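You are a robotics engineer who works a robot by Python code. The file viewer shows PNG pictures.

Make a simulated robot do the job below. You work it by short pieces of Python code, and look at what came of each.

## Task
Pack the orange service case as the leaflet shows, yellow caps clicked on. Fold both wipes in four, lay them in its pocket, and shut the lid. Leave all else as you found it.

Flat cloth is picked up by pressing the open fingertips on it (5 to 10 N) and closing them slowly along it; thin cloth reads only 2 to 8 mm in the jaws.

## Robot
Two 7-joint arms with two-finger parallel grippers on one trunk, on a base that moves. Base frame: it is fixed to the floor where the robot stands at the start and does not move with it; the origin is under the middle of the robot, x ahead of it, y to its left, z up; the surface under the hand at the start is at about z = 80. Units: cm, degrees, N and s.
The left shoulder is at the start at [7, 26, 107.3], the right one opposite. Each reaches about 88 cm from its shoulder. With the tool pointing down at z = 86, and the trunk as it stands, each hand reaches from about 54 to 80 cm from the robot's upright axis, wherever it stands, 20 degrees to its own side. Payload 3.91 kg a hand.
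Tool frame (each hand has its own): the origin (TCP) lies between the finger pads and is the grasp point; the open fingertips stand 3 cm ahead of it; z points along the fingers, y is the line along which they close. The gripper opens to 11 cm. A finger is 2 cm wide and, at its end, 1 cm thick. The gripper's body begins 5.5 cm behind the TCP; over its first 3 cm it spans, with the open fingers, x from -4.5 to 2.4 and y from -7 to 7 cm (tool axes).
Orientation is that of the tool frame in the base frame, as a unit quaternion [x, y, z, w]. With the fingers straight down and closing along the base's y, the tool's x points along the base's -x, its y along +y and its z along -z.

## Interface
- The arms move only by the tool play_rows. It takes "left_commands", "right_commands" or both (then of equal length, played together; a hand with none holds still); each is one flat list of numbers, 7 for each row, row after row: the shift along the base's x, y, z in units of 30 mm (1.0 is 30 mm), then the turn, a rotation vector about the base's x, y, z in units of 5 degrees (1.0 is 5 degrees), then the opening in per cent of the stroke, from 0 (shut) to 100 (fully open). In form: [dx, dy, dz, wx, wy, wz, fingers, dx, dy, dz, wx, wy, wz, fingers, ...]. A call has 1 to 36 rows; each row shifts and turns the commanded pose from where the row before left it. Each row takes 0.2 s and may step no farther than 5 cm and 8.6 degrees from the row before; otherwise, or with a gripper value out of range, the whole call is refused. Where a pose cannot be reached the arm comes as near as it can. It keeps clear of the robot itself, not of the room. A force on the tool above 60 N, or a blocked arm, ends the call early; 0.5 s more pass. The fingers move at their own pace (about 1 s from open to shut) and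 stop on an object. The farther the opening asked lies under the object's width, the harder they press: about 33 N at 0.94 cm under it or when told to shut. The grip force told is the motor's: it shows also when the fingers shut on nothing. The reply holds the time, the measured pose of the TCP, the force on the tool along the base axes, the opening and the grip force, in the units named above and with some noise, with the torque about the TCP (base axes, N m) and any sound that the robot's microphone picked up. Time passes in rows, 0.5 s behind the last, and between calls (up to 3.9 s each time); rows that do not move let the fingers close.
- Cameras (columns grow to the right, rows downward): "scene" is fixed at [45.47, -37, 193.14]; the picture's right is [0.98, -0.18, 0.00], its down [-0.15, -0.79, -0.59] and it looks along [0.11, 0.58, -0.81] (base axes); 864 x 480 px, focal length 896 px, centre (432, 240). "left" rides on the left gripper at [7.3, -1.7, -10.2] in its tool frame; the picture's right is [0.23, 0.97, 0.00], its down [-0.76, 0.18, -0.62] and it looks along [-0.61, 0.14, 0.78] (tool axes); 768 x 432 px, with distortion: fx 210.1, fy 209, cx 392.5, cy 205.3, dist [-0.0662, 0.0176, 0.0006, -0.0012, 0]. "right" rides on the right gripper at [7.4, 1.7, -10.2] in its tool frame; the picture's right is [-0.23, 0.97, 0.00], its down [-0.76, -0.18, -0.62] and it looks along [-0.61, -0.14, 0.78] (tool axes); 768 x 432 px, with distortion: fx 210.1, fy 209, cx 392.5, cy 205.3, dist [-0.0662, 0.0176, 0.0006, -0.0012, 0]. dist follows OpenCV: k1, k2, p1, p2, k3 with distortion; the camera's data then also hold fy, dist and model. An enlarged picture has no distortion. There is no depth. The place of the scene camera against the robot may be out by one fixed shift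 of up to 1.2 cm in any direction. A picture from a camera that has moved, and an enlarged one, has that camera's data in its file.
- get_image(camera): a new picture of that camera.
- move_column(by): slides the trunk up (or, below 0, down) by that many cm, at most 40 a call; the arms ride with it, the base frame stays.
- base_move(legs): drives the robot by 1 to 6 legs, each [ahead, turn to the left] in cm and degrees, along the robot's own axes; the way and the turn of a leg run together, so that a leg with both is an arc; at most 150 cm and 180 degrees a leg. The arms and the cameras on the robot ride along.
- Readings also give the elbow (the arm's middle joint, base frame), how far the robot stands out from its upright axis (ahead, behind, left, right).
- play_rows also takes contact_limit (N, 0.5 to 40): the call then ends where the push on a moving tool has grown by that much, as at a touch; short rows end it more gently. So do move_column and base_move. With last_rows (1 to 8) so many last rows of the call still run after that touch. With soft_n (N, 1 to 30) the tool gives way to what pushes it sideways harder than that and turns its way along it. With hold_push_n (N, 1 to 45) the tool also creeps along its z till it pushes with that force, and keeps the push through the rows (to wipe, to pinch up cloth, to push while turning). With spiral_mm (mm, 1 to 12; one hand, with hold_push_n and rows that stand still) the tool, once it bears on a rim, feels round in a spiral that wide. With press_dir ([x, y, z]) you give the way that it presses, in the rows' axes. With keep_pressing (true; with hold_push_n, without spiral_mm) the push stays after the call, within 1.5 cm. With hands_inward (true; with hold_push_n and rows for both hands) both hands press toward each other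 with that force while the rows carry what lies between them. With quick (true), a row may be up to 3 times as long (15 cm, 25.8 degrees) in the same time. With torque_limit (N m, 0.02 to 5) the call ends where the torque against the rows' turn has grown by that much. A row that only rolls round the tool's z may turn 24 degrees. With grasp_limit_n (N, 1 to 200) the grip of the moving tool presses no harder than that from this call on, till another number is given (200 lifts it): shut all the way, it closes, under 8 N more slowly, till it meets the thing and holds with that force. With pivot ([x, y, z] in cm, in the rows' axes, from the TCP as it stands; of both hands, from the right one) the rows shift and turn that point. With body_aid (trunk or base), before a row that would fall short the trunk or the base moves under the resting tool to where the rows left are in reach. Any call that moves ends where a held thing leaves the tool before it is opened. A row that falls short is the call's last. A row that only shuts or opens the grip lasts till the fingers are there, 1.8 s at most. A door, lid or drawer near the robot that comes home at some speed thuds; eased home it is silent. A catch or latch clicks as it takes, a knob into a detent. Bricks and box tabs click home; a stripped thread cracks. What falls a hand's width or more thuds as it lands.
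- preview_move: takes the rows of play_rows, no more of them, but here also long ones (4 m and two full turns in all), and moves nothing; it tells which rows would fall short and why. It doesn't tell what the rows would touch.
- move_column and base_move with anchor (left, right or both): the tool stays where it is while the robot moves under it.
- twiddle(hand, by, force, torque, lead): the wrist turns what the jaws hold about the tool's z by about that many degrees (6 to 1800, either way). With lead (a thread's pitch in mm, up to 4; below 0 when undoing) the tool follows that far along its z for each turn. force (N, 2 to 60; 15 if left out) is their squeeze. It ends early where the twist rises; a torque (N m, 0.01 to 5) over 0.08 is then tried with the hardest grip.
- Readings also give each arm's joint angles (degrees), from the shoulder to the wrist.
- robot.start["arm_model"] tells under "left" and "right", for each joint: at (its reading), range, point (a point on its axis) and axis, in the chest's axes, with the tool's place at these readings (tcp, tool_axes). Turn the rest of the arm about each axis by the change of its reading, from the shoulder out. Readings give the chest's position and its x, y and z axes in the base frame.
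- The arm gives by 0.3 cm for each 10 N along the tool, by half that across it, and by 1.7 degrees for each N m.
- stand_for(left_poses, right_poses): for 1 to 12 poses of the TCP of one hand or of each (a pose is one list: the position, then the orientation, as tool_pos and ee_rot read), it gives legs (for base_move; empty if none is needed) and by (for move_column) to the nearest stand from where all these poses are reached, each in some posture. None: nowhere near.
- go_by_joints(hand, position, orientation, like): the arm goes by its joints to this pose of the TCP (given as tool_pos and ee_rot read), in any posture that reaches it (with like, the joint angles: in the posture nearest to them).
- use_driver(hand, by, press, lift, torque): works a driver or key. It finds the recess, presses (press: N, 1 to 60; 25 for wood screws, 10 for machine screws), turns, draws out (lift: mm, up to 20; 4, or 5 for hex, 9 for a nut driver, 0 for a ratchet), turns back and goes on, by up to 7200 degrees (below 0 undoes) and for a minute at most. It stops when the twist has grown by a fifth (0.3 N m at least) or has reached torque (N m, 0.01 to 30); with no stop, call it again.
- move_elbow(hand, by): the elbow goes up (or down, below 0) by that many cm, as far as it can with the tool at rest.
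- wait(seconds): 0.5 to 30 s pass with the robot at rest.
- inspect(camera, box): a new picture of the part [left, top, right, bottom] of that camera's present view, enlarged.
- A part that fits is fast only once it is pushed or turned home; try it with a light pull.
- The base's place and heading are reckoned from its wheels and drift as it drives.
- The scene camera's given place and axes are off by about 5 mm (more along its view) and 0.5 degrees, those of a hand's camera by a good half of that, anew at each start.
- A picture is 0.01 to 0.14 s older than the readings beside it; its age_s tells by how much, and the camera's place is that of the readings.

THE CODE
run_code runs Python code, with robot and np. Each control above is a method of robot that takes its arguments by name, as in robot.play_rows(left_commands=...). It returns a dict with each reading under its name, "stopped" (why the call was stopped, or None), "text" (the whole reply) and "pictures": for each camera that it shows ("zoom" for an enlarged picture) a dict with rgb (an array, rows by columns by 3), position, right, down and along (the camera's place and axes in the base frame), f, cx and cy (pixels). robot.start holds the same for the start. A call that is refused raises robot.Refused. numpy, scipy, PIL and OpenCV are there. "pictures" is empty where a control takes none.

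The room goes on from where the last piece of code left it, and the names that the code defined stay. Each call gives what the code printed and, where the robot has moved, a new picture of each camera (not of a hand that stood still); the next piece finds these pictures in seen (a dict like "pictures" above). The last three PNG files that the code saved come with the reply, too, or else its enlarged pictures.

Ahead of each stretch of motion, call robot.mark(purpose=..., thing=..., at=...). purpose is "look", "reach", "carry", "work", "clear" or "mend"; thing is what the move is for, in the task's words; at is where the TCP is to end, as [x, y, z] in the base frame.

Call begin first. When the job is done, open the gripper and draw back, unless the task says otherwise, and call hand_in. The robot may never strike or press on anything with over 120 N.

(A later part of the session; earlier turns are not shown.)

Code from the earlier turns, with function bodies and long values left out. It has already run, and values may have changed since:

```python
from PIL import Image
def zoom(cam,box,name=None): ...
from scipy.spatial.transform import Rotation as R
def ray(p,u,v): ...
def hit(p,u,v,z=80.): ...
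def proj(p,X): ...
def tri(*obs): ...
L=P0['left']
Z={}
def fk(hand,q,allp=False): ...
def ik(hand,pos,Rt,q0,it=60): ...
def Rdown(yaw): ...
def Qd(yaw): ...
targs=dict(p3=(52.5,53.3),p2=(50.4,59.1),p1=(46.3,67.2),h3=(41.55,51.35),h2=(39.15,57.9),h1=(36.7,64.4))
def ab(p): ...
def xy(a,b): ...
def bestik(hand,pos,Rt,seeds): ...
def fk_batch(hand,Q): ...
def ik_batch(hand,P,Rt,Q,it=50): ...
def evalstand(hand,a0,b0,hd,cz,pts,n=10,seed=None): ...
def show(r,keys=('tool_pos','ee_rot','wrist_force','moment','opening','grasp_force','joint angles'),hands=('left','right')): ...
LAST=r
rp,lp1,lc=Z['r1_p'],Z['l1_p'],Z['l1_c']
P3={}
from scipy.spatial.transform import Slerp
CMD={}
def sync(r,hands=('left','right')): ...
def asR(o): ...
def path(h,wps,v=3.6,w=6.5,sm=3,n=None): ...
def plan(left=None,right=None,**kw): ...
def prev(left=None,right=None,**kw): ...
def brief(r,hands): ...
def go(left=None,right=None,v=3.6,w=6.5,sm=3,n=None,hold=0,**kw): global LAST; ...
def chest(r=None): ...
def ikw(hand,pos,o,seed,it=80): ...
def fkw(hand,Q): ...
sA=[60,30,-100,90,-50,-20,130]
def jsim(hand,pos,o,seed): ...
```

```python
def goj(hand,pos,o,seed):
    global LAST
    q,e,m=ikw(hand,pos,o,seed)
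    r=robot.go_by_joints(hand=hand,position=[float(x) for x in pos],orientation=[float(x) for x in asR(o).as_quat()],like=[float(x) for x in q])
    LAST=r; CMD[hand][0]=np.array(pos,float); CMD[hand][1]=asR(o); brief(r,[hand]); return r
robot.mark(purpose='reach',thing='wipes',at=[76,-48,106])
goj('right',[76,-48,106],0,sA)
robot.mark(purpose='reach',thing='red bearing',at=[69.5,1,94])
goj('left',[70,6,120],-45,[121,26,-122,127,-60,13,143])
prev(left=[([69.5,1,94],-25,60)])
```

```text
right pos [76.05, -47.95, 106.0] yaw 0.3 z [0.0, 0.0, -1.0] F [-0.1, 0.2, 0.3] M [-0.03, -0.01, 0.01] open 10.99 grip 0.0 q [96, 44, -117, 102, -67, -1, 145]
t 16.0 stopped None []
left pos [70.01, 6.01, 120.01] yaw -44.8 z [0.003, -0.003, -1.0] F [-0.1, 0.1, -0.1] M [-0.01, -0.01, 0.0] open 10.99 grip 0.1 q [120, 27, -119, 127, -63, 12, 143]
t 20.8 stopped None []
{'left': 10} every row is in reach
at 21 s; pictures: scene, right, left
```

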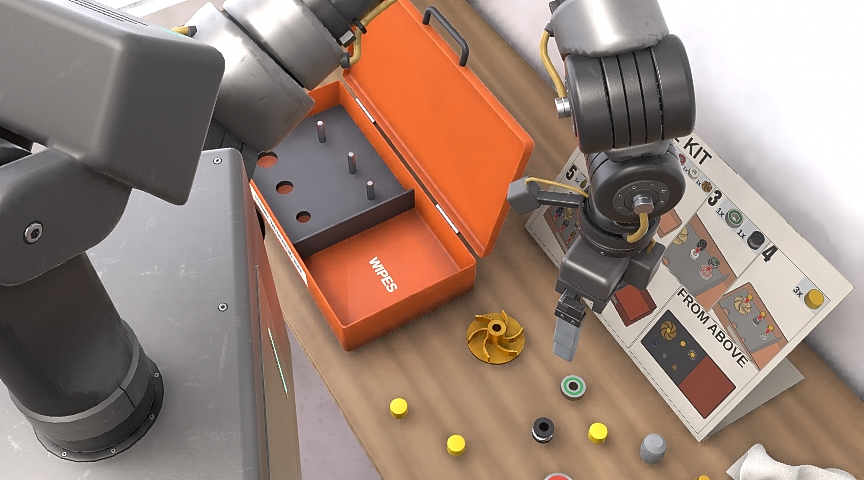

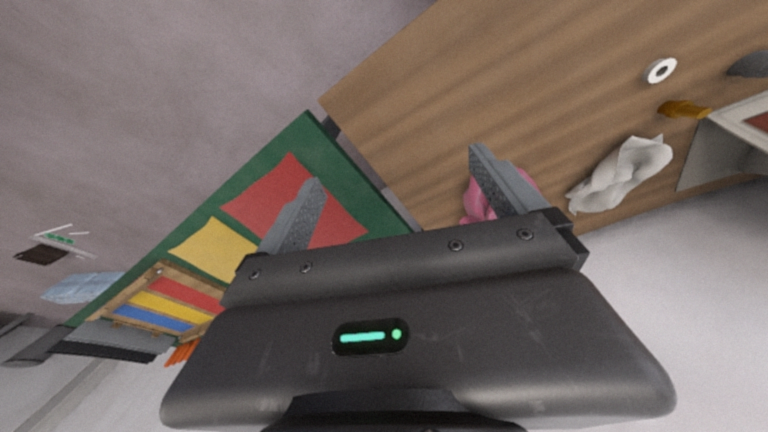

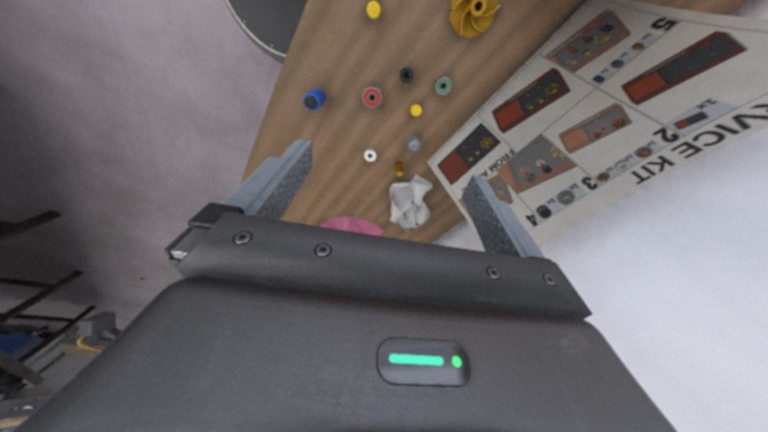

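```python
from scipy import ndimage as ndi, optimize as opt
from PIL import ImageDraw
def cur(cam):
    return robot.get_image(camera=cam)
def zat(cam,X,half=64,base=None):
    base=base or cur(cam)['pictures'][cam]
    u,v=proj(base,X); H,W=base['rgb'].shape[:2]; hv=half*H/W
    u=np.clip(u,half,W-half); v=np.clip(v,hv,H-hv)
    r=robot.inspect(camera=cam,box=[int(u-half),int(v-hv),int(u+half),int(v+hv)])
    p=r['pictures']['zoom']; p['cam']=cam
    return p
def hitv(p,UV,z):
    x=(UV[:,0]-p['cx'])/p['f']; y=(UV[:,1]-p['cy'])/p['f']
    d=x[:,None]*p['right']+y[:,None]*p['down']+p['along']
    return p['position']+d*((z-p['position'][2])/d[:,2])[:,None]
def fitc(p,X,r,srch=0.3,arc=None,it=3,pol=None,ch=None,fixr=False):
    im=ndi.gaussian_filter(p['rgb'].astype(float),(1.2,1.2,0))
    if ch is not None: im=(im@np.array(ch,float))[...,None]
    X=np.array(X,float); th=np.radians(np.linspace(0,360,90,endpoint=False) if arc is None else np.concatenate([np.arange(a,b,3) for a,b in arc]))
    for k in range(it):
        s=np.linspace(-srch,srch,61); dirs=np.c_[np.cos(th),np.sin(th),0*th]
        Pw=X+dirs[:,None]*(r+s)[None,:,None]; uv=proj(p,Pw.reshape(-1,3))
        val=np.stack([ndi.map_coordinates(im[...,c],[uv[:,1],uv[:,0]],order=1,mode='nearest') for c in range(im.shape[2])],1).reshape(len(th),61,-1)
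        g=np.gradient(val,axis=1); g=np.linalg.norm(g,axis=2) if pol is None else pol*g.sum(2)
        j=g[:,2:-2].argmax(1)+2; pts=Pw[np.arange(len(th)),j]
        f=lambda x: np.linalg.norm(pts[:,:2]-x[:2],axis=1)-(r if fixr else x[2])
        o=opt.least_squares(f,[X[0],X[1],r],loss='cauchy',f_scale=0.015)
        X[:2]=o.x[:2]; r=r if fixr else o.x[2]; srch=max(srch*0.5,0.08)
    return X,r,float(np.median(np.abs(o.fun))),pts
def draw(p,circs=(),pts=(),crop=None):
    im=Image.fromarray(p['rgb']).copy(); d=ImageDraw.Draw(im); th=np.linspace(0,2*np.pi,40)
    for X,r in circs:
        for u,v in proj(p,np.array(X)+r*np.c_[np.cos(th),np.sin(th),0*th]): d.ellipse([u-1,v-1,u+1,v+1],fill=(0,255,255))
        u,v=proj(p,X); d.line([u-4,v,u+4,v],fill=(255,0,255)); d.line([u,v-4,u,v+4],fill=(255,0,255))
    for X in pts:
        u,v=proj(p,X); d.line([u-5,v,u+5,v],fill=(0,255,0)); d.line([u,v-5,u,v+5],fill=(0,255,0))
    return im
def sheet(ims,name,cols=2):
    w,h=ims[0].size; rows=(len(ims)+cols-1)//cols; S_=Image.new('RGB',(w*min(cols,len(ims)),h*rows))
    for i,m in enumerate(ims): S_.paste(m,((i%cols)*w,(i//cols)*h))
    S_.save(name)
def around(im,p,X,s=110):
    u,v=proj(p,X); return im.crop((int(u-s),int(v-s),int(u+s),int(v+s)))
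OBS=[]  # name, tool pos, tool R, cam origin, ray
def addobs(name,p,X,r=None):
    r=r or LAST; h=p.get('cam','left'); d=np.array(X)-p['position']
    OBS.append(dict(n=name,h=h,t=np.array(r[h+'_tool_pos']),C=np.c_[p['right'],p['down'],p['along']],o=np.array(p['position']),d=d/np.linalg.norm(d)))
BORE=dict(red=0.64,white=0.64,seal=0.64,green=0.64,imp=0.64)
base=cur('left')['pictures']['left']; ims=[]; V2={}
for k,r0,ch,pol in (('red',1.95,(1,-1,0),-1),('white',1.4,(0,0,1),-1),('seal',1.35,(1,0,0),1),('green',1.3,(-1,1,0),-1),('imp',0.64,(1,1,0),1),('blue',1.25,(0,0,1),1)):
    p=zat('left',P3[k],64,base); X,r,e,_=fitc(p,P3[k],r0,0.6,ch=ch,pol=pol,it=4); V2[k]=(p,X,r)
    print(k,X,round(r,3),round(e,3)); ims.append(around(draw(p,[(X,r)]),p,X))
sheet(ims,'a.png',3)
```

```text
red [69.41  1.21 81.3 ] 1.799 0.007
white [80.58 -7.2  80.83] 1.521 0.009
seal [69.51  9.57 82.02] 1.405 0.008
green [75.4  15.25 80.7 ] 1.346 0.006
imp [66.55 25.22 82.8 ] 0.668 0.005
blue [63.1  -8.83 85.67] 1.333 0.017
at 21 s; pictures: a.png
```

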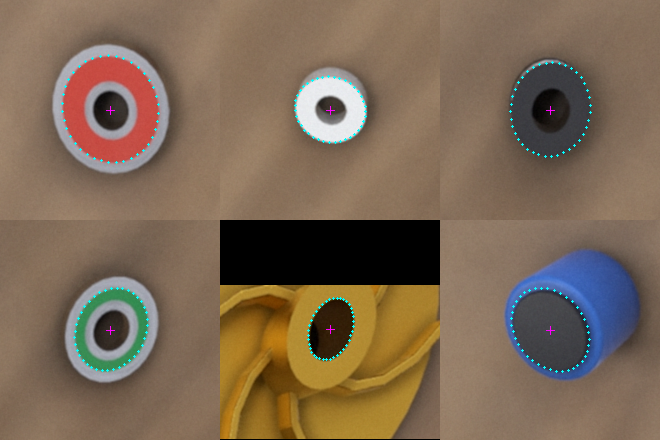

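```python
SPEC=dict(red=(1.8,(1,-1,0),-1),white=(1.52,(0,0,1),-1),seal=(1.4,(1,0,0),1),green=(1.35,(-1,1,0),-1),imp=(0.66,(1,1,0),1),blue=(1.33,(0,0,1),1))
for k,(p,X,r) in V2.items(): addobs(k,p,X)
lp1['cam']='left'
for k,(r0,ch,pol) in SPEC.items():
    X,r,e,_=fitc(lp1,P3[k],r0,0.3,ch=ch,pol=pol); print(k,X,round(r,3),round(e,3)); addobs(k,lp1,X,{'left_tool_pos':[67.41,36.03,135.97]})
def meas(ks,half=64,name='a.png',srch=0.5,add=True):
    base=cur('left')['pictures']['left']; ims=[];out={}
    for k in ks:
        r0,ch,pol=SPEC[k]; p=zat('left',P3[k],half,base); X,r,e,_=fitc(p,P3[k],r0,srch,ch=ch,pol=pol,it=4)
        print(k,X,round(r,3),round(e,3)); ims.append(around(draw(p,[(X,r)]),p,X,150)); out[k]=(p,X,r)
        if add and e<0.03: addobs(k,p,X)
    sheet(ims,name,3); return out
go(left=[([69.45,1.15,93],-20,60)])
V3=meas(['red','white','seal','green','blue'])
```

```text
red [69.67  1.03 81.3 ] 1.794 0.02
white [80.82 -7.41 80.83] 1.534 0.02
seal [69.79  9.4  82.02] 1.429 0.033
green [75.68 14.9  80.7 ] 1.365 0.027
imp [66.86 24.85 82.8 ] 0.613 0.017
blue [63.36 -8.87 85.67] 1.339 0.018
left pos [69.45, 1.18, 92.97] yaw -20.1 z [-0.004, 0.001, -1.0] F [0.2, 0.1, 0.1] M [-0.01, 0.02, 0.0] open 6.53 grip 0.1 q [79, 17, -121, 103, -59, -17, 155]
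t 23.5 stopped None ["left joints allow a turn about the tool's z of: [330.0, -20.0]"]
red [69.31  1.32 81.3 ] 1.819 0.003
white [80.6  -7.18 80.83] 1.533 0.005
seal [69.4   9.72 82.02] 1.472 0.028
green [75.41 15.45 80.7 ] 1.573 0.024
blue [62.94 -8.77 85.67] 1.37 0.022
at 24 s; pictures: scene, left, a.png
```

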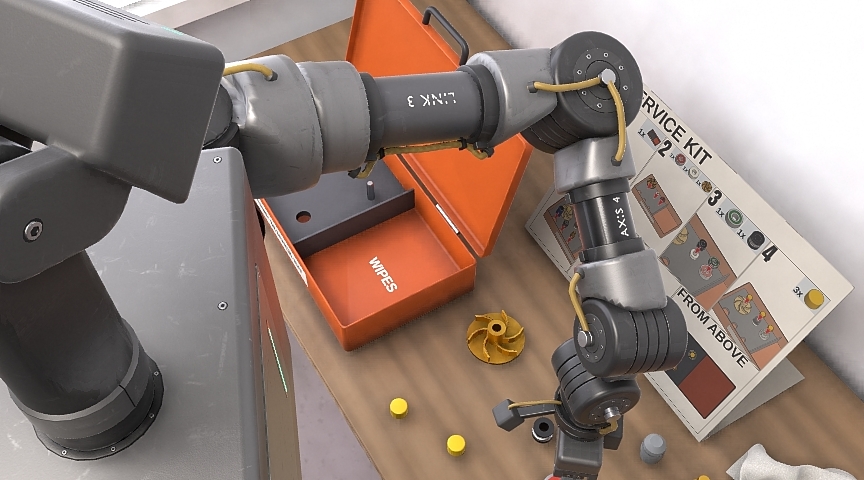

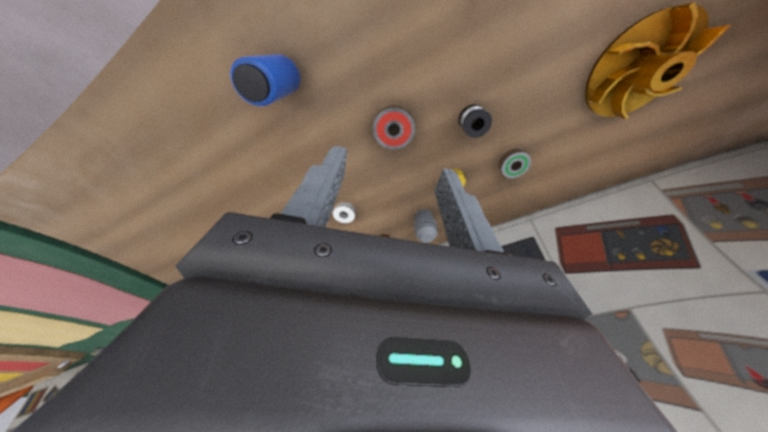

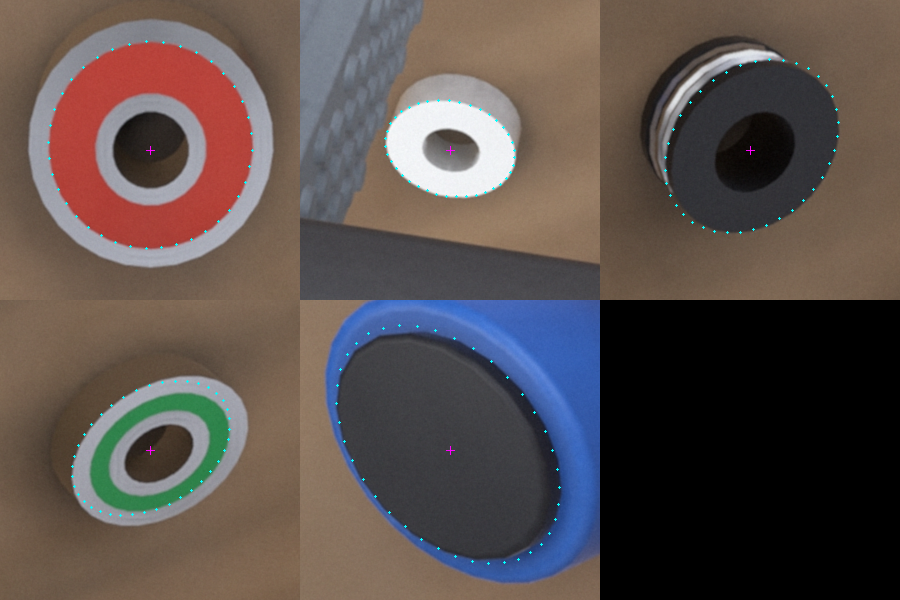

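```python
OBS=OBS[:-3]; ims=[]
for k,r0,ch,pol,dx in (('seal',1.42,(1,0,0),1,(0.07,0,0)),('green',1.35,(-1,1,0),-1,(0.15,0,0)),('blue',1.3,(0,0,1),1,(0.05,0,0))):
    p,X,_=V3[k]; X,r,e,_=fitc(p,X+dx,r0,0.12,ch=ch,pol=pol,it=4); print(k,X,round(r,3),round(e,3)); ims.append(around(draw(p,[(X,r)]),p,X,150)); addobs(k,p,X)
p=zat('left',P3['imp']); X,r,e,_=fitc(p,P3['imp']+[-0.25,0.4,0],0.66,0.4,ch=(1,1,0),pol=1,it=4); print(X,r,e); addobs('imp',p,X); ims.append(around(draw(p,[(X,r)]),p,X,150))
sheet(ims,'a.png',4)
CAL={'left':np.zeros(6),'right':np.zeros(6)}
def ba(extra=None,verbose=True):
    names=sorted({o['n'] for o in OBS}); x0=np.r_[CAL['left'],np.concatenate([P3[n] for n in names])]
    def f(x):
        res=[x[:3]/0.3,x[3:6]/0.3]; Rd=R.from_rotvec(np.radians(x[3:6])).as_matrix()
        for o in OBS:
            X=x[6+3*names.index(o['n']):][:3]; oo=o['o']+o['C']@x[:3]; d=o['C']@Rd@o['C'].T@o['d']
            v=X-oo; dist=np.linalg.norm(v); res.append((v-d*(v@d))/np.hypot(0.04,dist*0.0012))
        if extra: res.append(extra(x))
        return np.concatenate(res)
    s=opt.least_squares(f,x0,loss='soft_l1'); cov=np.linalg.inv(s.jac.T@s.jac); sd=np.sqrt(np.diag(cov))
    CAL['left']=s.x[:6]
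    if verbose: print('cal',s.x[:6],'sd',sd[:6],'rms',np.sqrt(np.mean(s.fun**2)))
    for i,n in enumerate(names):
        P3[n]=s.x[6+3*i:9+3*i]
        if verbose: print(n,P3[n],sd[6+3*i:9+3*i])
ba()
ZF=zoom('left',[310,120,490,230],'z1.png'); ZF['cam']='left'
```

```text
seal [69.4   9.73 82.02] 1.473 0.029
green [75.5  15.64 80.7 ] 1.381 0.004
blue [62.94 -8.77 85.67] 1.371 0.021
[66.69 25.59 82.8 ] 0.41004482139817816 0.02876021873362558
cal [-0.03  0.21  0.15  0.23 -0.06  0.31] sd [0.13 0.27 0.3  0.19 0.2  0.23] rms 0.40456367759185713
blue [63.1  -8.84 85.53] [0.16 0.28 0.58]
green [75.36 15.18 81.36] [0.1  0.19 0.39]
imp [66.78 25.05 83.33] [0.11 0.16 0.39]
red [69.42  1.29 81.52] [0.13 0.15 0.46]
seal [69.56  9.61 82.24] [0.1  0.15 0.41]
white [80.48 -7.13 81.06] [0.19 0.22 0.43]
at 24 s; pictures: a.png, z1.png
```

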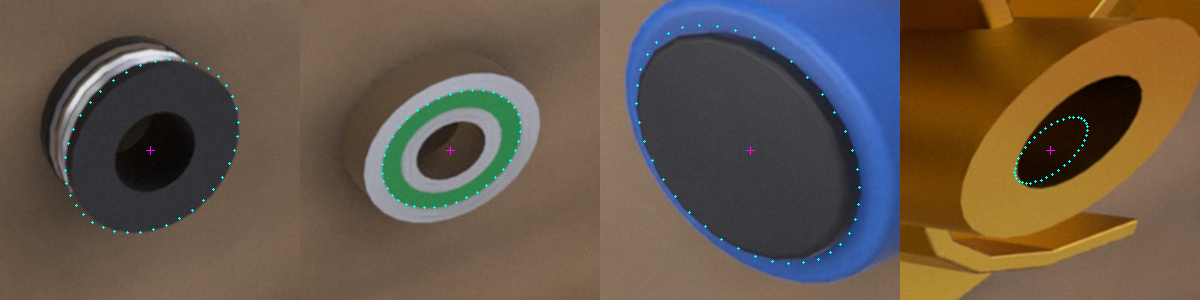

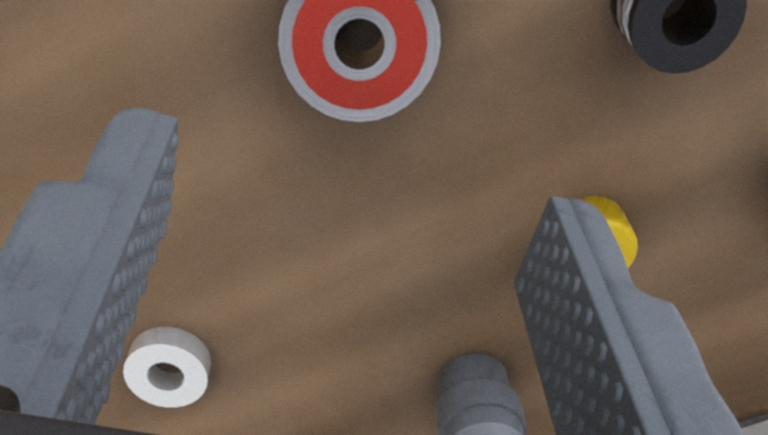

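```python
imp_p=p; impX=X.copy()
del OBS[-4]; del OBS[-2]; del OBS[-1]
print([o['n'] for o in OBS[-5:]])
ims=[]
def cropuv(p,X,du,dv): 
    u,v=proj(p,X); return int(u-150)+du,int(v-150)+dv
for k,pp,Xo,uv,r0,ch,pol in (('seal',V3['seal'][0],[69.4,9.73,82.02],(155,152),0.66,(1,1,1),1),('blue',V3['blue'][0],[62.94,-8.77,85.67],(149,146),1.3,(-1,0,1),1),('imp',imp_p,impX,(180,130),0.66,(1,1,0),1)):
    X0=hit(pp,*cropuv(pp,Xo,*uv),P3[k][2]); X,r,e,_=fitc(pp,X0,r0,0.08,ch=ch,pol=pol,it=3); print(k,X0,X,round(r,3),round(e,3)); ims.append(around(draw(pp,[(X,r)]),pp,X,150)); addobs(k,pp,X)
sheet(ims,'a.png',3)
ba()
# nominal mount from all readings
def toolpose(r,h='left'): return np.array(r[h+'_tool_pos']),R.from_quat(r[h+'_ee_rot']).as_matrix()
t,T=toolpose(LAST); C=np.c_[ZF['right'],ZF['down'],ZF['along']]
print('mount',T.T@(ZF['position']-t)); print((T.T@C).round(4).tolist())
t0,T0=toolpose(robot.start); print(T0.T@(L['position']-t0),(T0.T@np.c_[L['right'],L['down'],L['along']]).round(4).tolist())
def corr(p,h=None):
    h=h or p.get('cam','left')
    if h not in CAL or p.get('corr'): return p
    c=CAL[h]; C=np.c_[p['right'],p['down'],p['along']]; C2=C@R.from_rotvec(np.radians(c[3:])).as_matrix()
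    return dict(p,position=p['position']+C@c[:3],right=C2[:,0],down=C2[:,1],along=C2[:,2],corr=True)
cs=[t+T@np.array([x,y,3.0]) for x in (1,-1) for y in (-3.265,3.265)]
print(proj(ZF,cs),proj(corr(ZF),cs))
a=zoom('left',[320,135,365,190]); b=zoom('left',[425,160,470,205]); a['cam']=b['cam']='left'
sheet([draw(corr(a),pts=cs),draw(corr(b),pts=cs)],'b.png'); FA,FB=a,b; print(proj(corr(a),cs),proj(corr(b),cs))
```

```text
['imp', 'blue', 'red', 'white', 'green']
seal [69.35  9.73 82.24] [69.37  9.71 82.24] 0.673 0.003
blue [62.89 -8.85 85.53] [62.95 -8.86 85.53] 1.38 0.024
imp [66.35 25.21 83.33] [66.38 25.21 83.33] 0.67 0.003
cal [-0.03  0.22  0.16  0.28 -0.09  0.31] sd [0.13 0.27 0.31 0.2  0.21 0.24] rms 0.25955130658306796
blue [63.08 -8.78 85.67] [0.16 0.27 0.58]
green [75.32 15.15 81.38] [0.09 0.19 0.4 ]
imp [66.66 25.02 83.52] [0.09 0.16 0.39]
red [69.37  1.28 81.61] [0.12 0.15 0.46]
seal [69.53  9.6  82.4 ] [0.09 0.16 0.41]
white [80.4  -7.11 81.13] [0.19 0.22 0.43]
mount [  7.24  -1.76 -10.29]
[[0.2282, -0.7622, -0.6059], [0.9737, 0.1781, 0.1426], [-0.0008, -0.6224, 0.7827]]
[  7.25  -1.78 -10.28] [[0.2266, -0.7629, -0.6055], [0.974, 0.1766, 0.1419], [-0.0013, -0.6219, 0.7831]]
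[[185.55 119.2 ]
 [540.74 195.93]
 [174.63 217.8 ]
 [503.74 283.06]] [[185.89 108.93]
 [544.89 185.22]
 [175.31 209.63]
 [507.81 274.38]]
[[ 438.05   93.1 ]
 [1160.85  246.7 ]
 [ 416.74  295.83]
 [1086.19  426.2 ]] [[-553.34 -127.11]
 [ 330.77   60.77]
 [-579.39  120.87]
 [ 239.44  280.33]]
at 24 s; pictures: a.png, b.png
```

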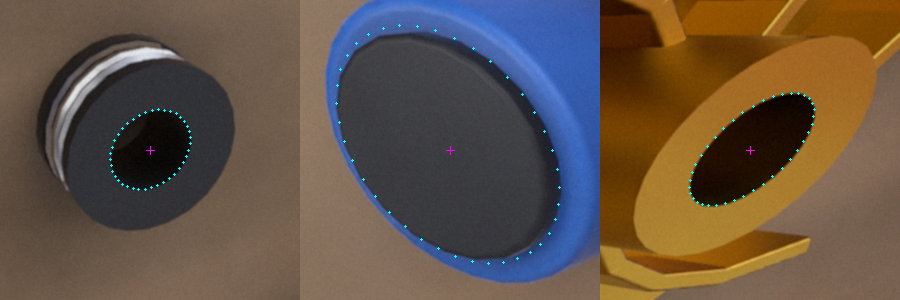

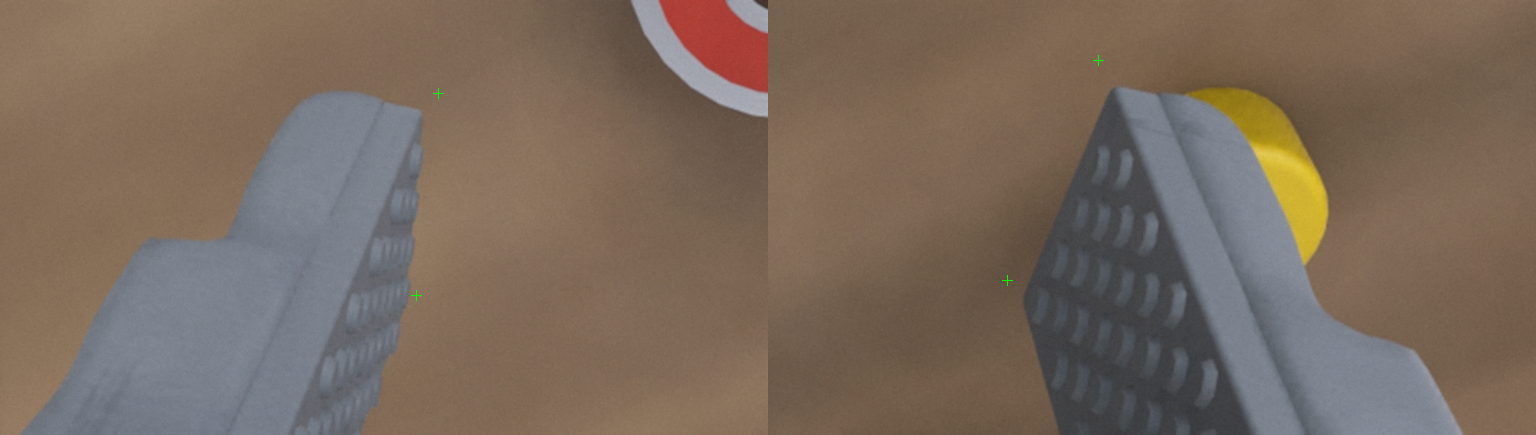

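```python
FING=[dict(p=FA,uv=(422,111),x=1,s=-1,op=6.53,t=t,T=T),dict(p=FB,uv=(1116-768,88),x=1,s=1,op=6.53,t=t,T=T),dict(p=FB,uv=(1024-768,299),x=-1,s=1,op=6.53,t=t,T=T)]
robot.mark(purpose='reach',thing='red bearing',at=[69.37,1.28,83.3])
go(left=[([69.37,1.28,84.3],-20,55)],v=2.5)
V4=meas(['red'],srch=0.3,half=80)
r=go(left=[([69.37,1.28,82.5],-20,55)],v=0.15,sm=1,contact_limit=3)
```

```text
left pos [69.37, 1.25, 84.26] yaw -20.0 z [0.004, 0.001, -1.0] F [0.1, 0.2, 0.2] M [-0.02, 0.01, 0.0] open 6.2 grip 0.1 q [68, 16, -120, 88, -53, -21, 143]
t 25.2 stopped None ["left joints allow a turn about the tool's z of: [330.0, -40.0]"]
red [69.15  1.35 81.61] 1.792 0.003
left pos [69.37, 1.2, 82.97] yaw -20.0 z [0.004, 0.001, -1.0] F [-0.2, 0.4, 0.7] M [0.0, 0.01, -0.01] open 6.2 grip 0.1 q [66, 15, -121, 86, -51, -20, 141]
t 27.9 stopped stopped in row 11 (left hand): the force on the tool changed by as much as was asked; the commanded pose now lies on the row's line, as far along as the tool got ["left joints allow a turn about the tool's z of: [320.0, -40.0]", "stopped in row 11 (left hand): the force on the tool changed by as much as was asked; the commanded pose now lies on the row's line, as far along as the tool got"]
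at 28 s; pictures: scene, left, a.png
```

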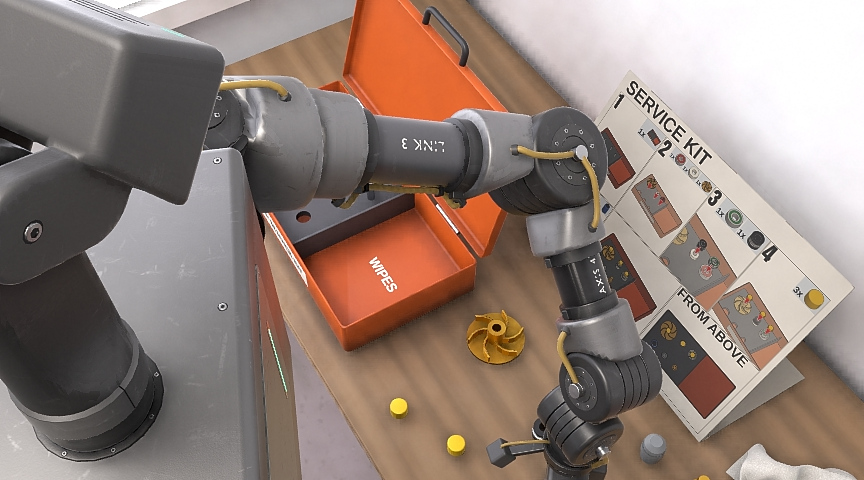

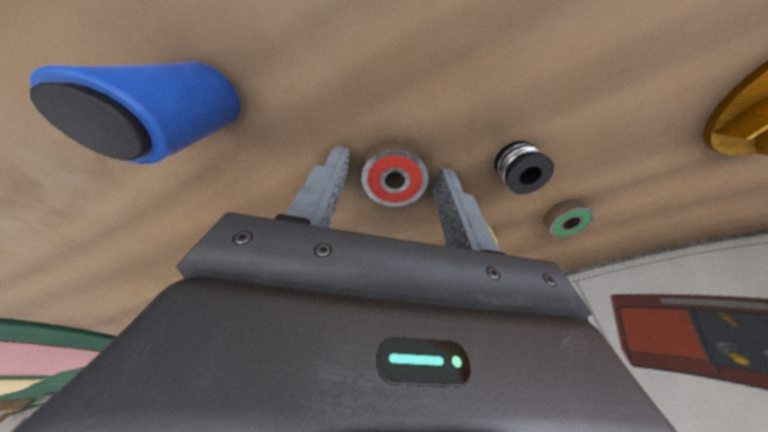

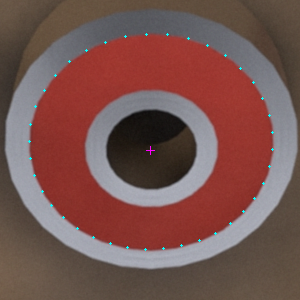

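```python
SPEC['seal']=(0.67,(1,1,1),1); SPEC['green']=(1.37,(-1,1,0),-1)
def meas(ks,half=64,name='a.png',srch=0.25,add=True,s=200):
    base=corr(cur('left')['pictures']['left'],'left'); ims=[];out={}
    for k in ks:
        r0,ch,pol=SPEC[k]; p=zat('left',P3[k],half,base); pc=corr(p); X,r,e,_=fitc(pc,P3[k],r0,srch,ch=ch,pol=pol,it=4)
        print(k,X,round(r,3),round(e,3)); ims.append(around(draw(pc,[(X,r)]),pc,X,s)); out[k]=(p,X,r)
        if add and e<0.015: addobs(k,p,hit(p,*proj(pc,X),X[2]))
    sheet(ims,name,3); return out
V5=meas(['red','seal','green'],half=80)
p,X,r=V5['red']; pc=corr(p)
Xo,ro,e,_=fitc(pc,X,2.15,0.12,ch=(0,0,1),pol=-1); print('outer',Xo,ro,e)
t,T=toolpose(LAST); print(T.T@(X-t))
im=draw(pc,[(Xo,ro),([*Xo[:2],Xo[2]-1.3],ro)]); 
a=np.clip((np.array(im).astype(float)-40)*1.8,0,255).astype('uint8'); Image.fromarray(a).save('b.png')
ba()
```

```text
red [69.35  1.27 81.61] 1.786 0.003
seal [69.54  9.57 82.4 ] 0.666 0.003
green [75.28 15.08 81.38] 1.34 0.006
outer [69.35  1.26 81.61] 2.1393279106592424 0.0030557379877911295
[0.05 0.05 1.36]
cal [-0.04  0.22  0.15  0.26 -0.09  0.32] sd [0.12 0.26 0.3  0.16 0.16 0.21] rms 0.2546232256368222
blue [63.07 -8.8  85.64] [0.15 0.26 0.57]
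green [75.35 15.15 81.34] [0.08 0.16 0.38]
imp [66.66 25.02 83.52] [0.09 0.14 0.38]
red [69.38  1.27 81.55] [0.11 0.14 0.4 ]
seal [69.54  9.59 82.37] [0.09 0.14 0.38]
white [80.41 -7.13 81.12] [0.17 0.2  0.42]
at 28 s; pictures: a.png, b.png
```

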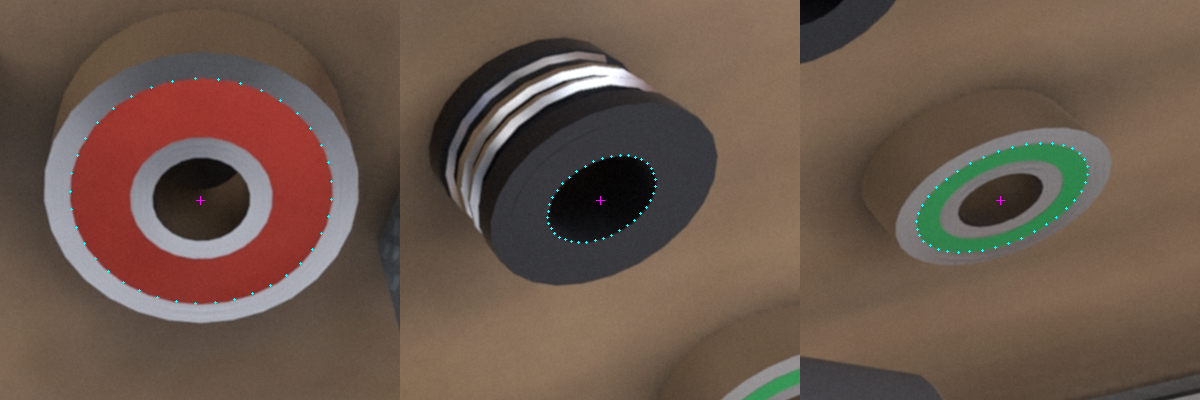

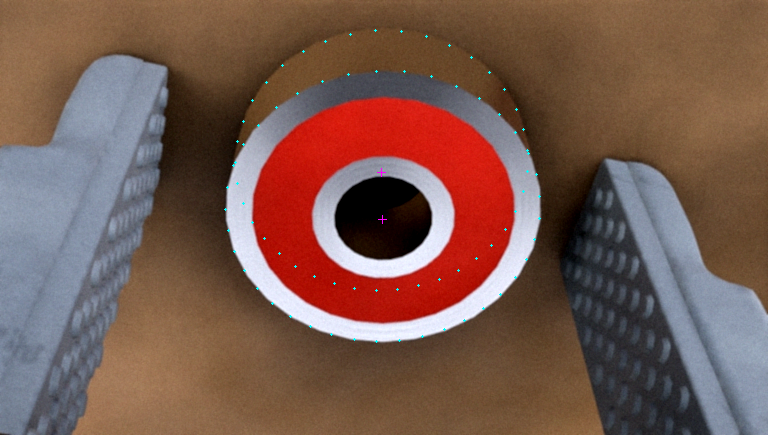

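```python
FING+= [dict(p=p,uv=(167,68),x=1,s=-1,op=6.2,t=t,T=T),dict(p=p,uv=(605,159),x=1,s=1,op=6.2,t=t,T=T),dict(p=p,uv=(561,263),x=-1,s=1,op=6.2,t=t,T=T)]
ZFIX={'red':81.32}
def ba(verbose=True):
    names=sorted({o['n'] for o in OBS}); x0=np.r_[CAL['left'],0.1,1.0,2.97,np.concatenate([P3[n] for n in names])]
    def f(x):
        res=[x[:3]/0.3,x[3:6]/0.3,[(x[6]-0.05)/0.1,(x[7]-1)/0.1,(x[8]-2.97)/0.08]]; Rd=R.from_rotvec(np.radians(x[3:6])).as_matrix()
        for o in OBS:
            X=x[9+3*names.index(o['n']):][:3]; oo=o['o']+o['C']@x[:3]; d=o['C']@Rd@o['C'].T@o['d']
            v=X-oo; dist=np.linalg.norm(v); res.append((v-d*(v@d))/np.hypot(0.04,dist*0.0008))
        for g in FING:
            p=g['p']; C=np.c_[p['right'],p['down'],p['along']]; o_,d=ray(p,*g['uv']); d=C@Rd@C.T@d
            v=g['t']+g['T']@np.array([g['x']*x[7],g['s']*(g['op']/2+x[6]),x[8]])-(o_+C@x[:3]); res.append((v-d*(v@d))/0.05)
        for n,z in ZFIX.items(): res.append([(x[9+3*names.index(n)+2]-z)/0.05])
        return np.concatenate(res)
    s=opt.least_squares(f,x0,loss='soft_l1'); cov=np.linalg.inv(s.jac.T@s.jac); sd=np.sqrt(np.diag(cov))
    CAL['left']=s.x[:6]
    if verbose: print('cal',s.x[:9],'sd',sd[:9],'rms',np.sqrt(np.mean(s.fun**2)))
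    for i,n in enumerate(names):
        P3[n]=s.x[9+3*i:12+3*i]
        if verbose: print(n,P3[n],sd[9+3*i:12+3*i])
ba()
print(T.T@(P3['red']-t))
```

```text
cal [-0.03  0.07  0.35  0.27 -0.09  0.32  0.09  0.95  2.96] sd [0.03 0.05 0.11 0.07 0.08 0.08 0.03 0.03 0.07] rms 0.2761162222909297
blue [63.08 -8.8  85.39] [0.06 0.19 0.36]
green [75.35 15.15 81.1 ] [0.06 0.06 0.12]
imp [66.67 25.03 83.27] [0.06 0.06 0.13]
red [69.38  1.27 81.32] [0.05 0.03 0.05]
seal [69.54  9.6  82.13] [0.06 0.05 0.12]
white [80.4  -7.12 80.88] [0.11 0.08 0.17]
[0.02 0.07 1.65]
at 28 s; pictures: none, as the robot has not moved
```

```python
go(left=[([69.38,1.25,83.07],-20,28)],sm=1,n=1,hold=3)
robot.mark(purpose='carry',thing='red bearing',at=[52.7,53.2,85.1])
W=[([69.2,1.6,90],-20),([*xy(62,-5),95],-5),([*xy(62,12),95],18),([*xy(66,25),95],20)]
prev(left=W)
if LAST['left_opening']>3.8 and LAST['left_grasp_force']>15: go(left=W)
```

```text
left pos [69.44, 1.28, 83.07] yaw -20.1 z [-0.004, 0.003, -1.0] F [0.2, -0.2, 0.2] M [0.02, -0.03, 0.0] open 4.19 grip 33.3 q [66, 15, -120, 86, -52, -20, 141]
t 28.7 stopped None ["left joints allow a turn about the tool's z of: [320.0, -40.0]"]
{'left': 18} every row is in reach
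left pos [53.46, 46.16, 95.02] yaw 20.1 z [-0.001, -0.004, -1.0] F [-0.1, -0.1, -1.0] M [0.01, -0.02, 0.0] open 4.19 grip 32.6 q [74, 90, -119, 105, -46, -10, 122]
t 32.9 stopped None ["left joints allow a turn about the tool's z of: [290.0, -50.0]"]
at 33 s; pictures: scene, left
```

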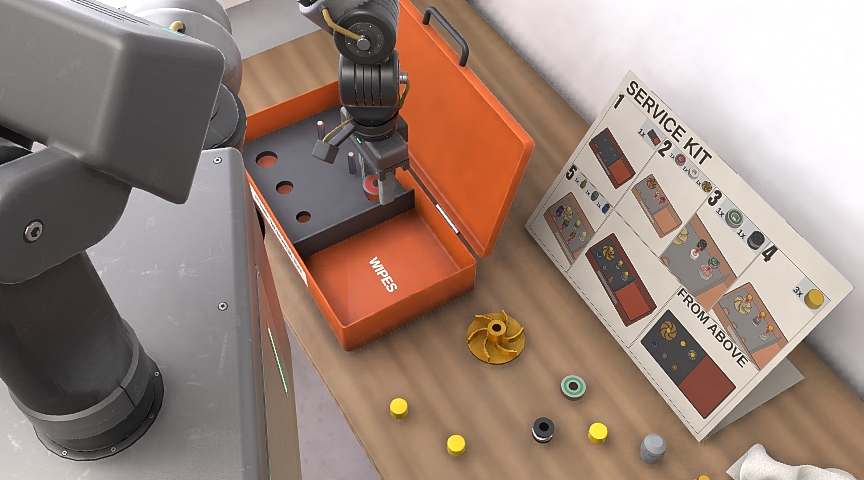

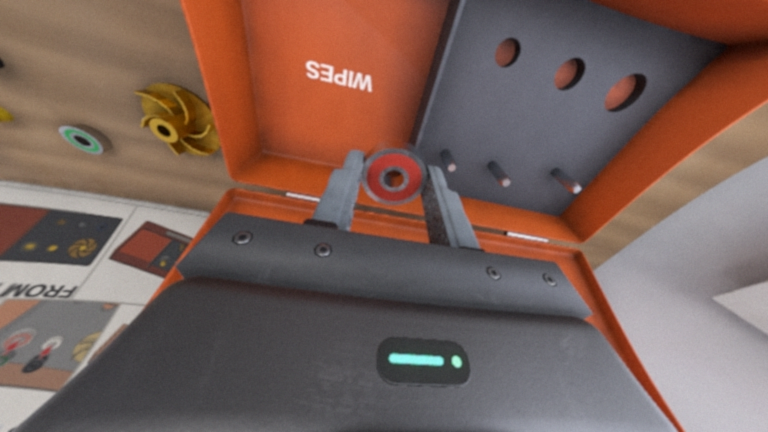

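```python
P3.update(p3=np.array([52.7,53.25,85.3]),p2=np.array([50.55,59.1,86.0]),p1=np.array([46.3,67.1,85.7]),h3=np.array([41.6,51.35,81.8]),h2=np.array([39.2,57.9,81.8]),h1=np.array([36.75,64.4,81.8]))
lc['cam']='left'; lcc=corr(lc); ims=[]
for k,uv in dict(p3=(292.5,113),p2=(373,97.5),p1=(489.5,55.5)).items():
    X,r,e,_=fitc(lcc,hit(lcc,*uv,P3[k][2]),0.4,0.15,ch=(0,1,1),pol=-1); print(k,X,r,e); addobs(k,lc,hit(lc,*proj(lcc,X),X[2]),{'left_tool_pos':[67.41,36.03,135.97]})
base=corr(cur('left')['pictures']['left'],'left'); V6={}
for k in ('p3','p2','p1','h3','h2','h1'):
    p=zat('left',P3[k],48,base); V6[k]=p; ims.append(around(draw(corr(p),pts=[P3[k]]),corr(p),P3[k],200))
sheet(ims,'b.png',3)
def inhand(k,ztool,half=80,r0=None,ch=None,pol=None,srch=0.2,name='a.png',arc=None):
    rr=cur('left'); t,T=toolpose(rr); base=corr(rr['pictures']['left'],'left'); X0=t+T@np.array([0,0,ztool])
    s=SPEC.get(k,(None,)*3); p=corr(zat('left',X0,half,base))
    X,r,e,_=fitc(p,X0,r0 or s[0],srch,ch=ch or s[1],pol=pol or s[2],it=4,arc=arc)
    draw(p,[(X,r)]).save(name); d=T.T@(X-t); print('in hand',k,d,'r',round(r,3),'e',round(e,3)); return d,r,p
d,r,_=inhand('red',83.07-81.32)
```

```text
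p3 [52.82 53.11 85.3 ] 0.4002826750100765 0.02109839700023805
p2 [50.7  59.04 86.  ] 0.394506169811945 0.021469149489436484
p1 [46.55 66.99 85.7 ] 0.41620626958840157 0.024951020709687077
Traceback (most recent call last):
  File "code33", line 15, in <module>
    d,r,_=inhand('red',83.07-81.32)
          ~~~~~~^^^^^^^^^^^^^^^^^^^
  File "code33", line 11, in inhand
    rr=cur('left'); t,T=toolpose(rr); base=corr(rr['pictures']['left'],'left'); X0=t+T@np.array([0,0,ztool])
                        ~~~~~~~~^^^^
  File "code28", line 13, in toolpose
    def toolpose(r,h='left'): return np.array(r[h+'_tool_pos']),R.from_quat(r[h+'_ee_rot']).as_matrix()
                                              ~^^^^^^^^^^^^^^^
KeyError: 'left_tool_pos'
at 33 s; pictures: b.png
```

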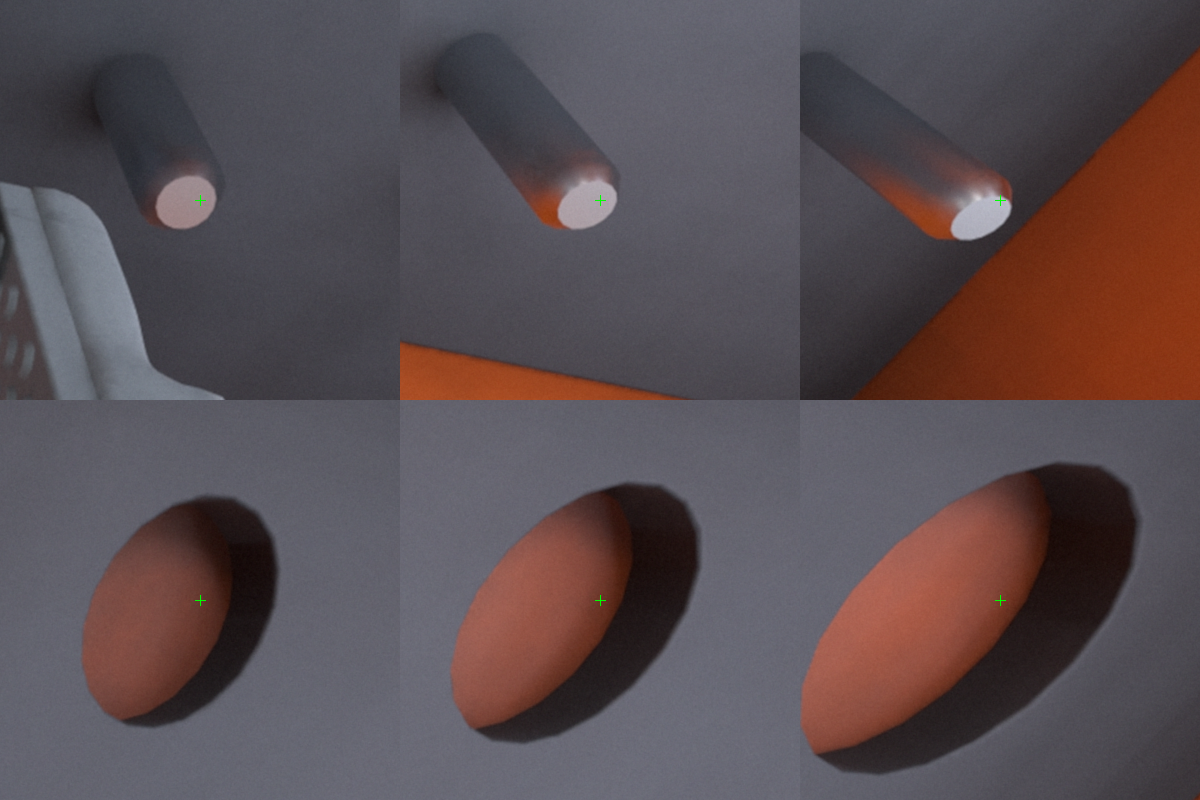

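```python
MOUNT={'left':[], 'right':[]}
def addmount(r):
    for h in ('left','right'):
        if h in r.get('pictures',{}):
            p=r['pictures'][h]; t,T=toolpose(r,h); MOUNT[h].append((T.T@(p['position']-t),T.T@np.c_[p['right'],p['down'],p['along']]))
addmount(robot.start); addmount(LAST); MOUNT['left'].append((np.array([7.24,-1.76,-10.29]),np.array([[0.2282,-0.7622,-0.6059],[0.9737,0.1781,0.1426],[-0.0008,-0.6224,0.7827]])))
_go=go
def go(*a,**k):
    r=_go(*a,**k); addmount(r); return r
def camtool(p,h='left'):
    m=np.mean([x[0] for x in MOUNT[h]],0); M=R.from_matrix([x[1] for x in MOUNT[h]]).mean().as_matrix()
    T=np.c_[p['right'],p['down'],p['along']]@M.T; return p['position']-T@m,T
def inhand(k,ztool,half=80,r0=None,ch=None,pol=None,srch=0.2,name='a.png',arc=None,x0=0):
    b=cur('left')['pictures']['left']; t,T=camtool(b); base=corr(b,'left'); X0=t+T@np.array([x0,0,ztool])
    s=SPEC.get(k,(None,)*3); p0=zat('left',X0,half,base); t,T=camtool(p0); p=corr(p0)
    X,r,e,_=fitc(p,X0,r0 or s[0],srch,ch=ch or s[1],pol=pol or s[2],it=4,arc=arc)
    draw(p,[(X,r)]).save(name); d=T.T@(X-t); print('in hand',k,d,'r',round(r,3),'e',round(e,3)); return d,r,p
d,r,_=inhand('red',83.07-81.32)
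ims=[]
for k,uv,r0,ch,pol in (('p3',(186,202),0.39,(1,1,1),-1),('p2',(187,204),0.39,(1,1,1),-1),('p1',(181,218),0.39,(1,1,1),-1),('h3',(179,211),1.15,None,None),('h2',(175,213),1.35,None,None),('h1',(169,218),1.65,None,None)):
    p=V6[k]; pc=corr(p); u,v=proj(pc,P3[k]); X0=hit(pc,int(u-200)+uv[0],int(v-200)+uv[1],P3[k][2])
    X,r,e,_=fitc(pc,X0,r0,0.1 if k[0]=='p' else 0.25,ch=ch,pol=pol,it=4); print(k,X,round(r,3),round(e,3)); ims.append(around(draw(pc,[(X,r)]),pc,X,200))
    if k[0]=='p': addobs(k,p,hit(p,*proj(pc,X),X[2]))
    V6[k]=(p,X,r)
sheet(ims,'b.png',3); ba()
```

```text
in hand red [ 0.05 -0.02  1.75] r 1.796 e 0.003
p3 [52.82 53.1  85.3 ] 0.397 0.003
p2 [50.7 59.  86. ] 0.401 0.005
p1 [46.64 67.17 85.7 ] 0.409 0.005
h3 [41.85 51.24 81.8 ] 1.166 0.005
h2 [39.5  57.79 81.8 ] 1.415 0.005
h1 [37.15 64.33 81.8 ] 1.806 0.007
cal [-0.03  0.06  0.34  0.25 -0.11  0.33  0.09  0.95  2.96] sd [0.02 0.05 0.11 0.06 0.07 0.07 0.03 0.03 0.07] rms 0.2601836901362446
blue [63.07 -8.81 85.37] [0.06 0.19 0.35]
green [75.35 15.15 81.1 ] [0.06 0.06 0.11]
imp [66.68 25.02 83.28] [0.06 0.06 0.13]
p1 [46.65 66.83 85.97] [0.07 0.16 0.16]
p2 [50.71 59.05 85.95] [0.06 0.14 0.19]
p3 [52.84 53.11 85.27] [0.07 0.11 0.21]
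red [69.38  1.27 81.32] [0.05 0.03 0.05]
seal [69.54  9.59 82.14] [0.06 0.05 0.11]
white [80.4  -7.13 80.89] [0.11 0.08 0.17]
at 33 s; pictures: a.png, b.png
```

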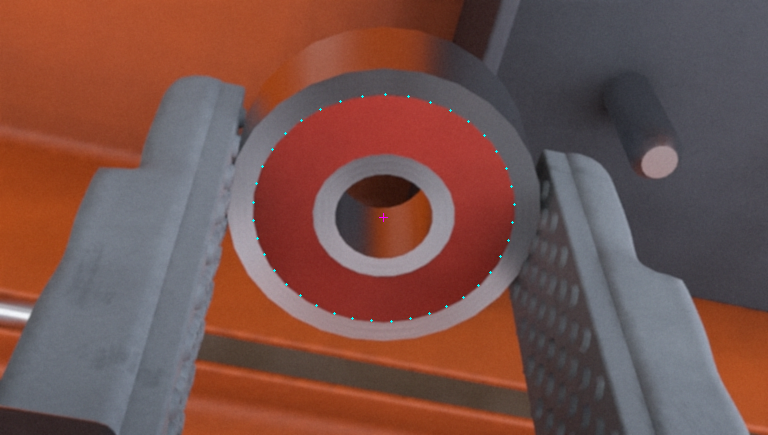

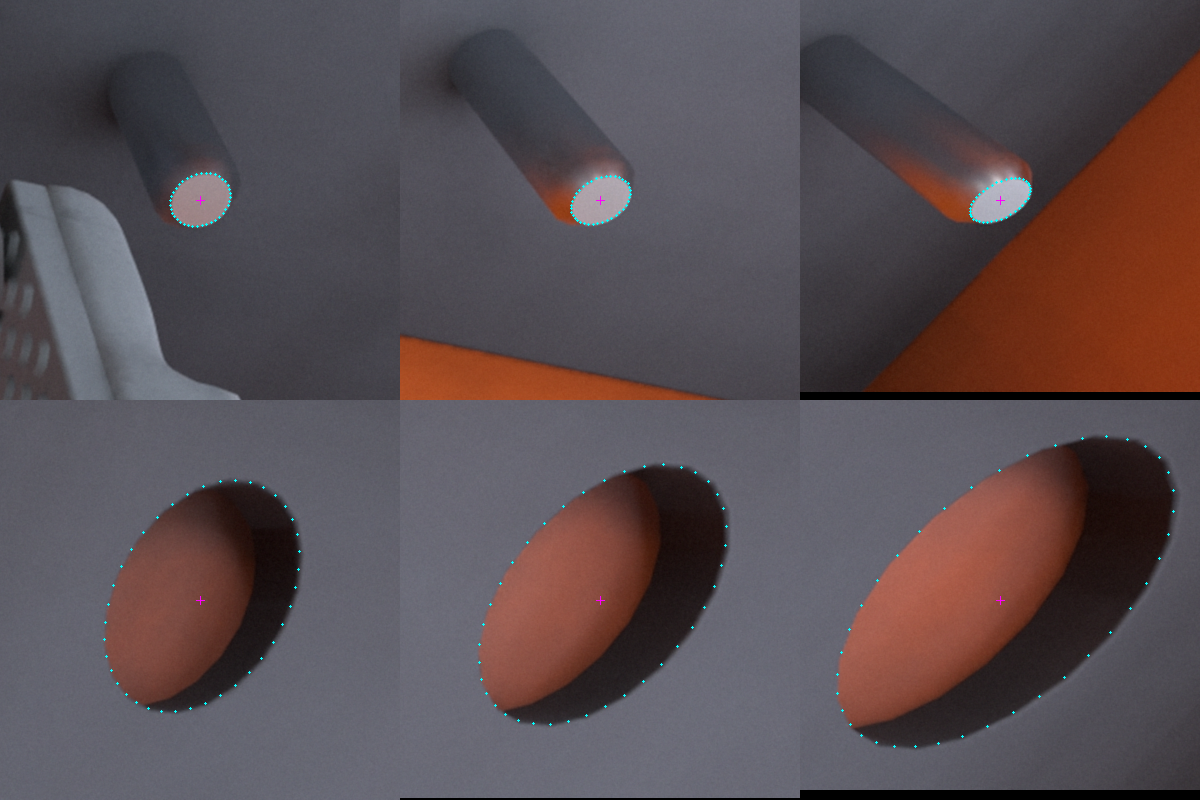

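```python
pz=zoom('left',[370,0,530,170],'z1.png'); pz['cam']='left'; pzc=corr(pz)
for z in (85,85.5,86,86.5): print(z,ab(hit(lcc,226,195,z)),ab(hit(lcc,238,197,z)),ab(hit(lcc,232,2,z)),ab(hit(lcc,243,2,z)),'scene',ab(hit(Z['s_pins'],738,377,z)))
print('base',ab(hit(lcc,240,197,81.8)),ab(hit(lcc,224,197,80.3)),ab(P3['p3']))
```

```text
85 [72.74 26.62] [73.05 27.71] [60.53 26.58] [60.66 27.42] scene [73.12 28.03]
85.5 [72.7  26.49] [73.01 27.58] [60.6  26.45] [60.72 27.29] scene [72.92 27.67]
86 [72.67 26.37] [72.97 27.45] [60.66 26.33] [60.79 27.16] scene [72.72 27.3 ]
86.5 [72.63 26.25] [72.94 27.32] [60.73 26.21] [60.85 27.03] scene [72.52 26.94]
base [73.31 28.74] [73.19 27.58] [67.81 31.84]
at 33 s; pictures: z1.png
```

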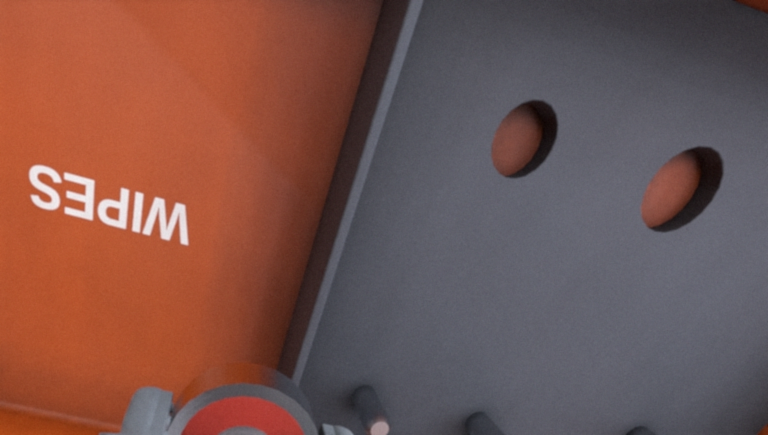

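```python
for z in (84.5,85,85.5,86): print(z,ab(hit(pzc,424,0,z)),ab(hit(pzc,411,0,z)),ab(hit(pzc,300,385,z)),ab(hit(pzc,291,380,z)))
print('foot',ab(hit(pzc,382,0,80.3)),ab(hit(pzc,281,360,80.3)))
```

```text
84.5 [54.85 27.94] [54.94 27.57] [66.89 27.92] [66.76 27.47]
85 [54.96 27.82] [55.04 27.46] [66.7  27.81] [66.57 27.37]
85.5 [55.06 27.71] [55.14 27.36] [66.5 27.7] [66.38 27.27]
86 [55.16 27.6 ] [55.24 27.26] [66.31 27.59] [66.19 27.17]
foot [54.33 27.44] [67.43 27.52]
at 33 s; pictures: none, as the robot has not moved
```

```python
p0=zoom('left',[280,140,400,235],'z1.png'); p0['cam']='left'; t,T=camtool(p0); pc=corr(p0)
im=Image.fromarray(p0['rgb']).copy(); d_=ImageDraw.Draw(im)
for y in np.arange(2.1,4.7,0.5):
    d_.line([tuple(proj(pc,t+T@np.array([0.9,-y,z]))) for z in (3,-4)],fill=(0,255,0))
for z in range(-4,4):
    d_.line([tuple(proj(pc,t+T@np.array([0.9,-y,z]))) for y in (2.1,4.6)],fill=(0,255,255))
im.save('a.png')
```

```text
at 33 s; pictures: z1.png, a.png
```

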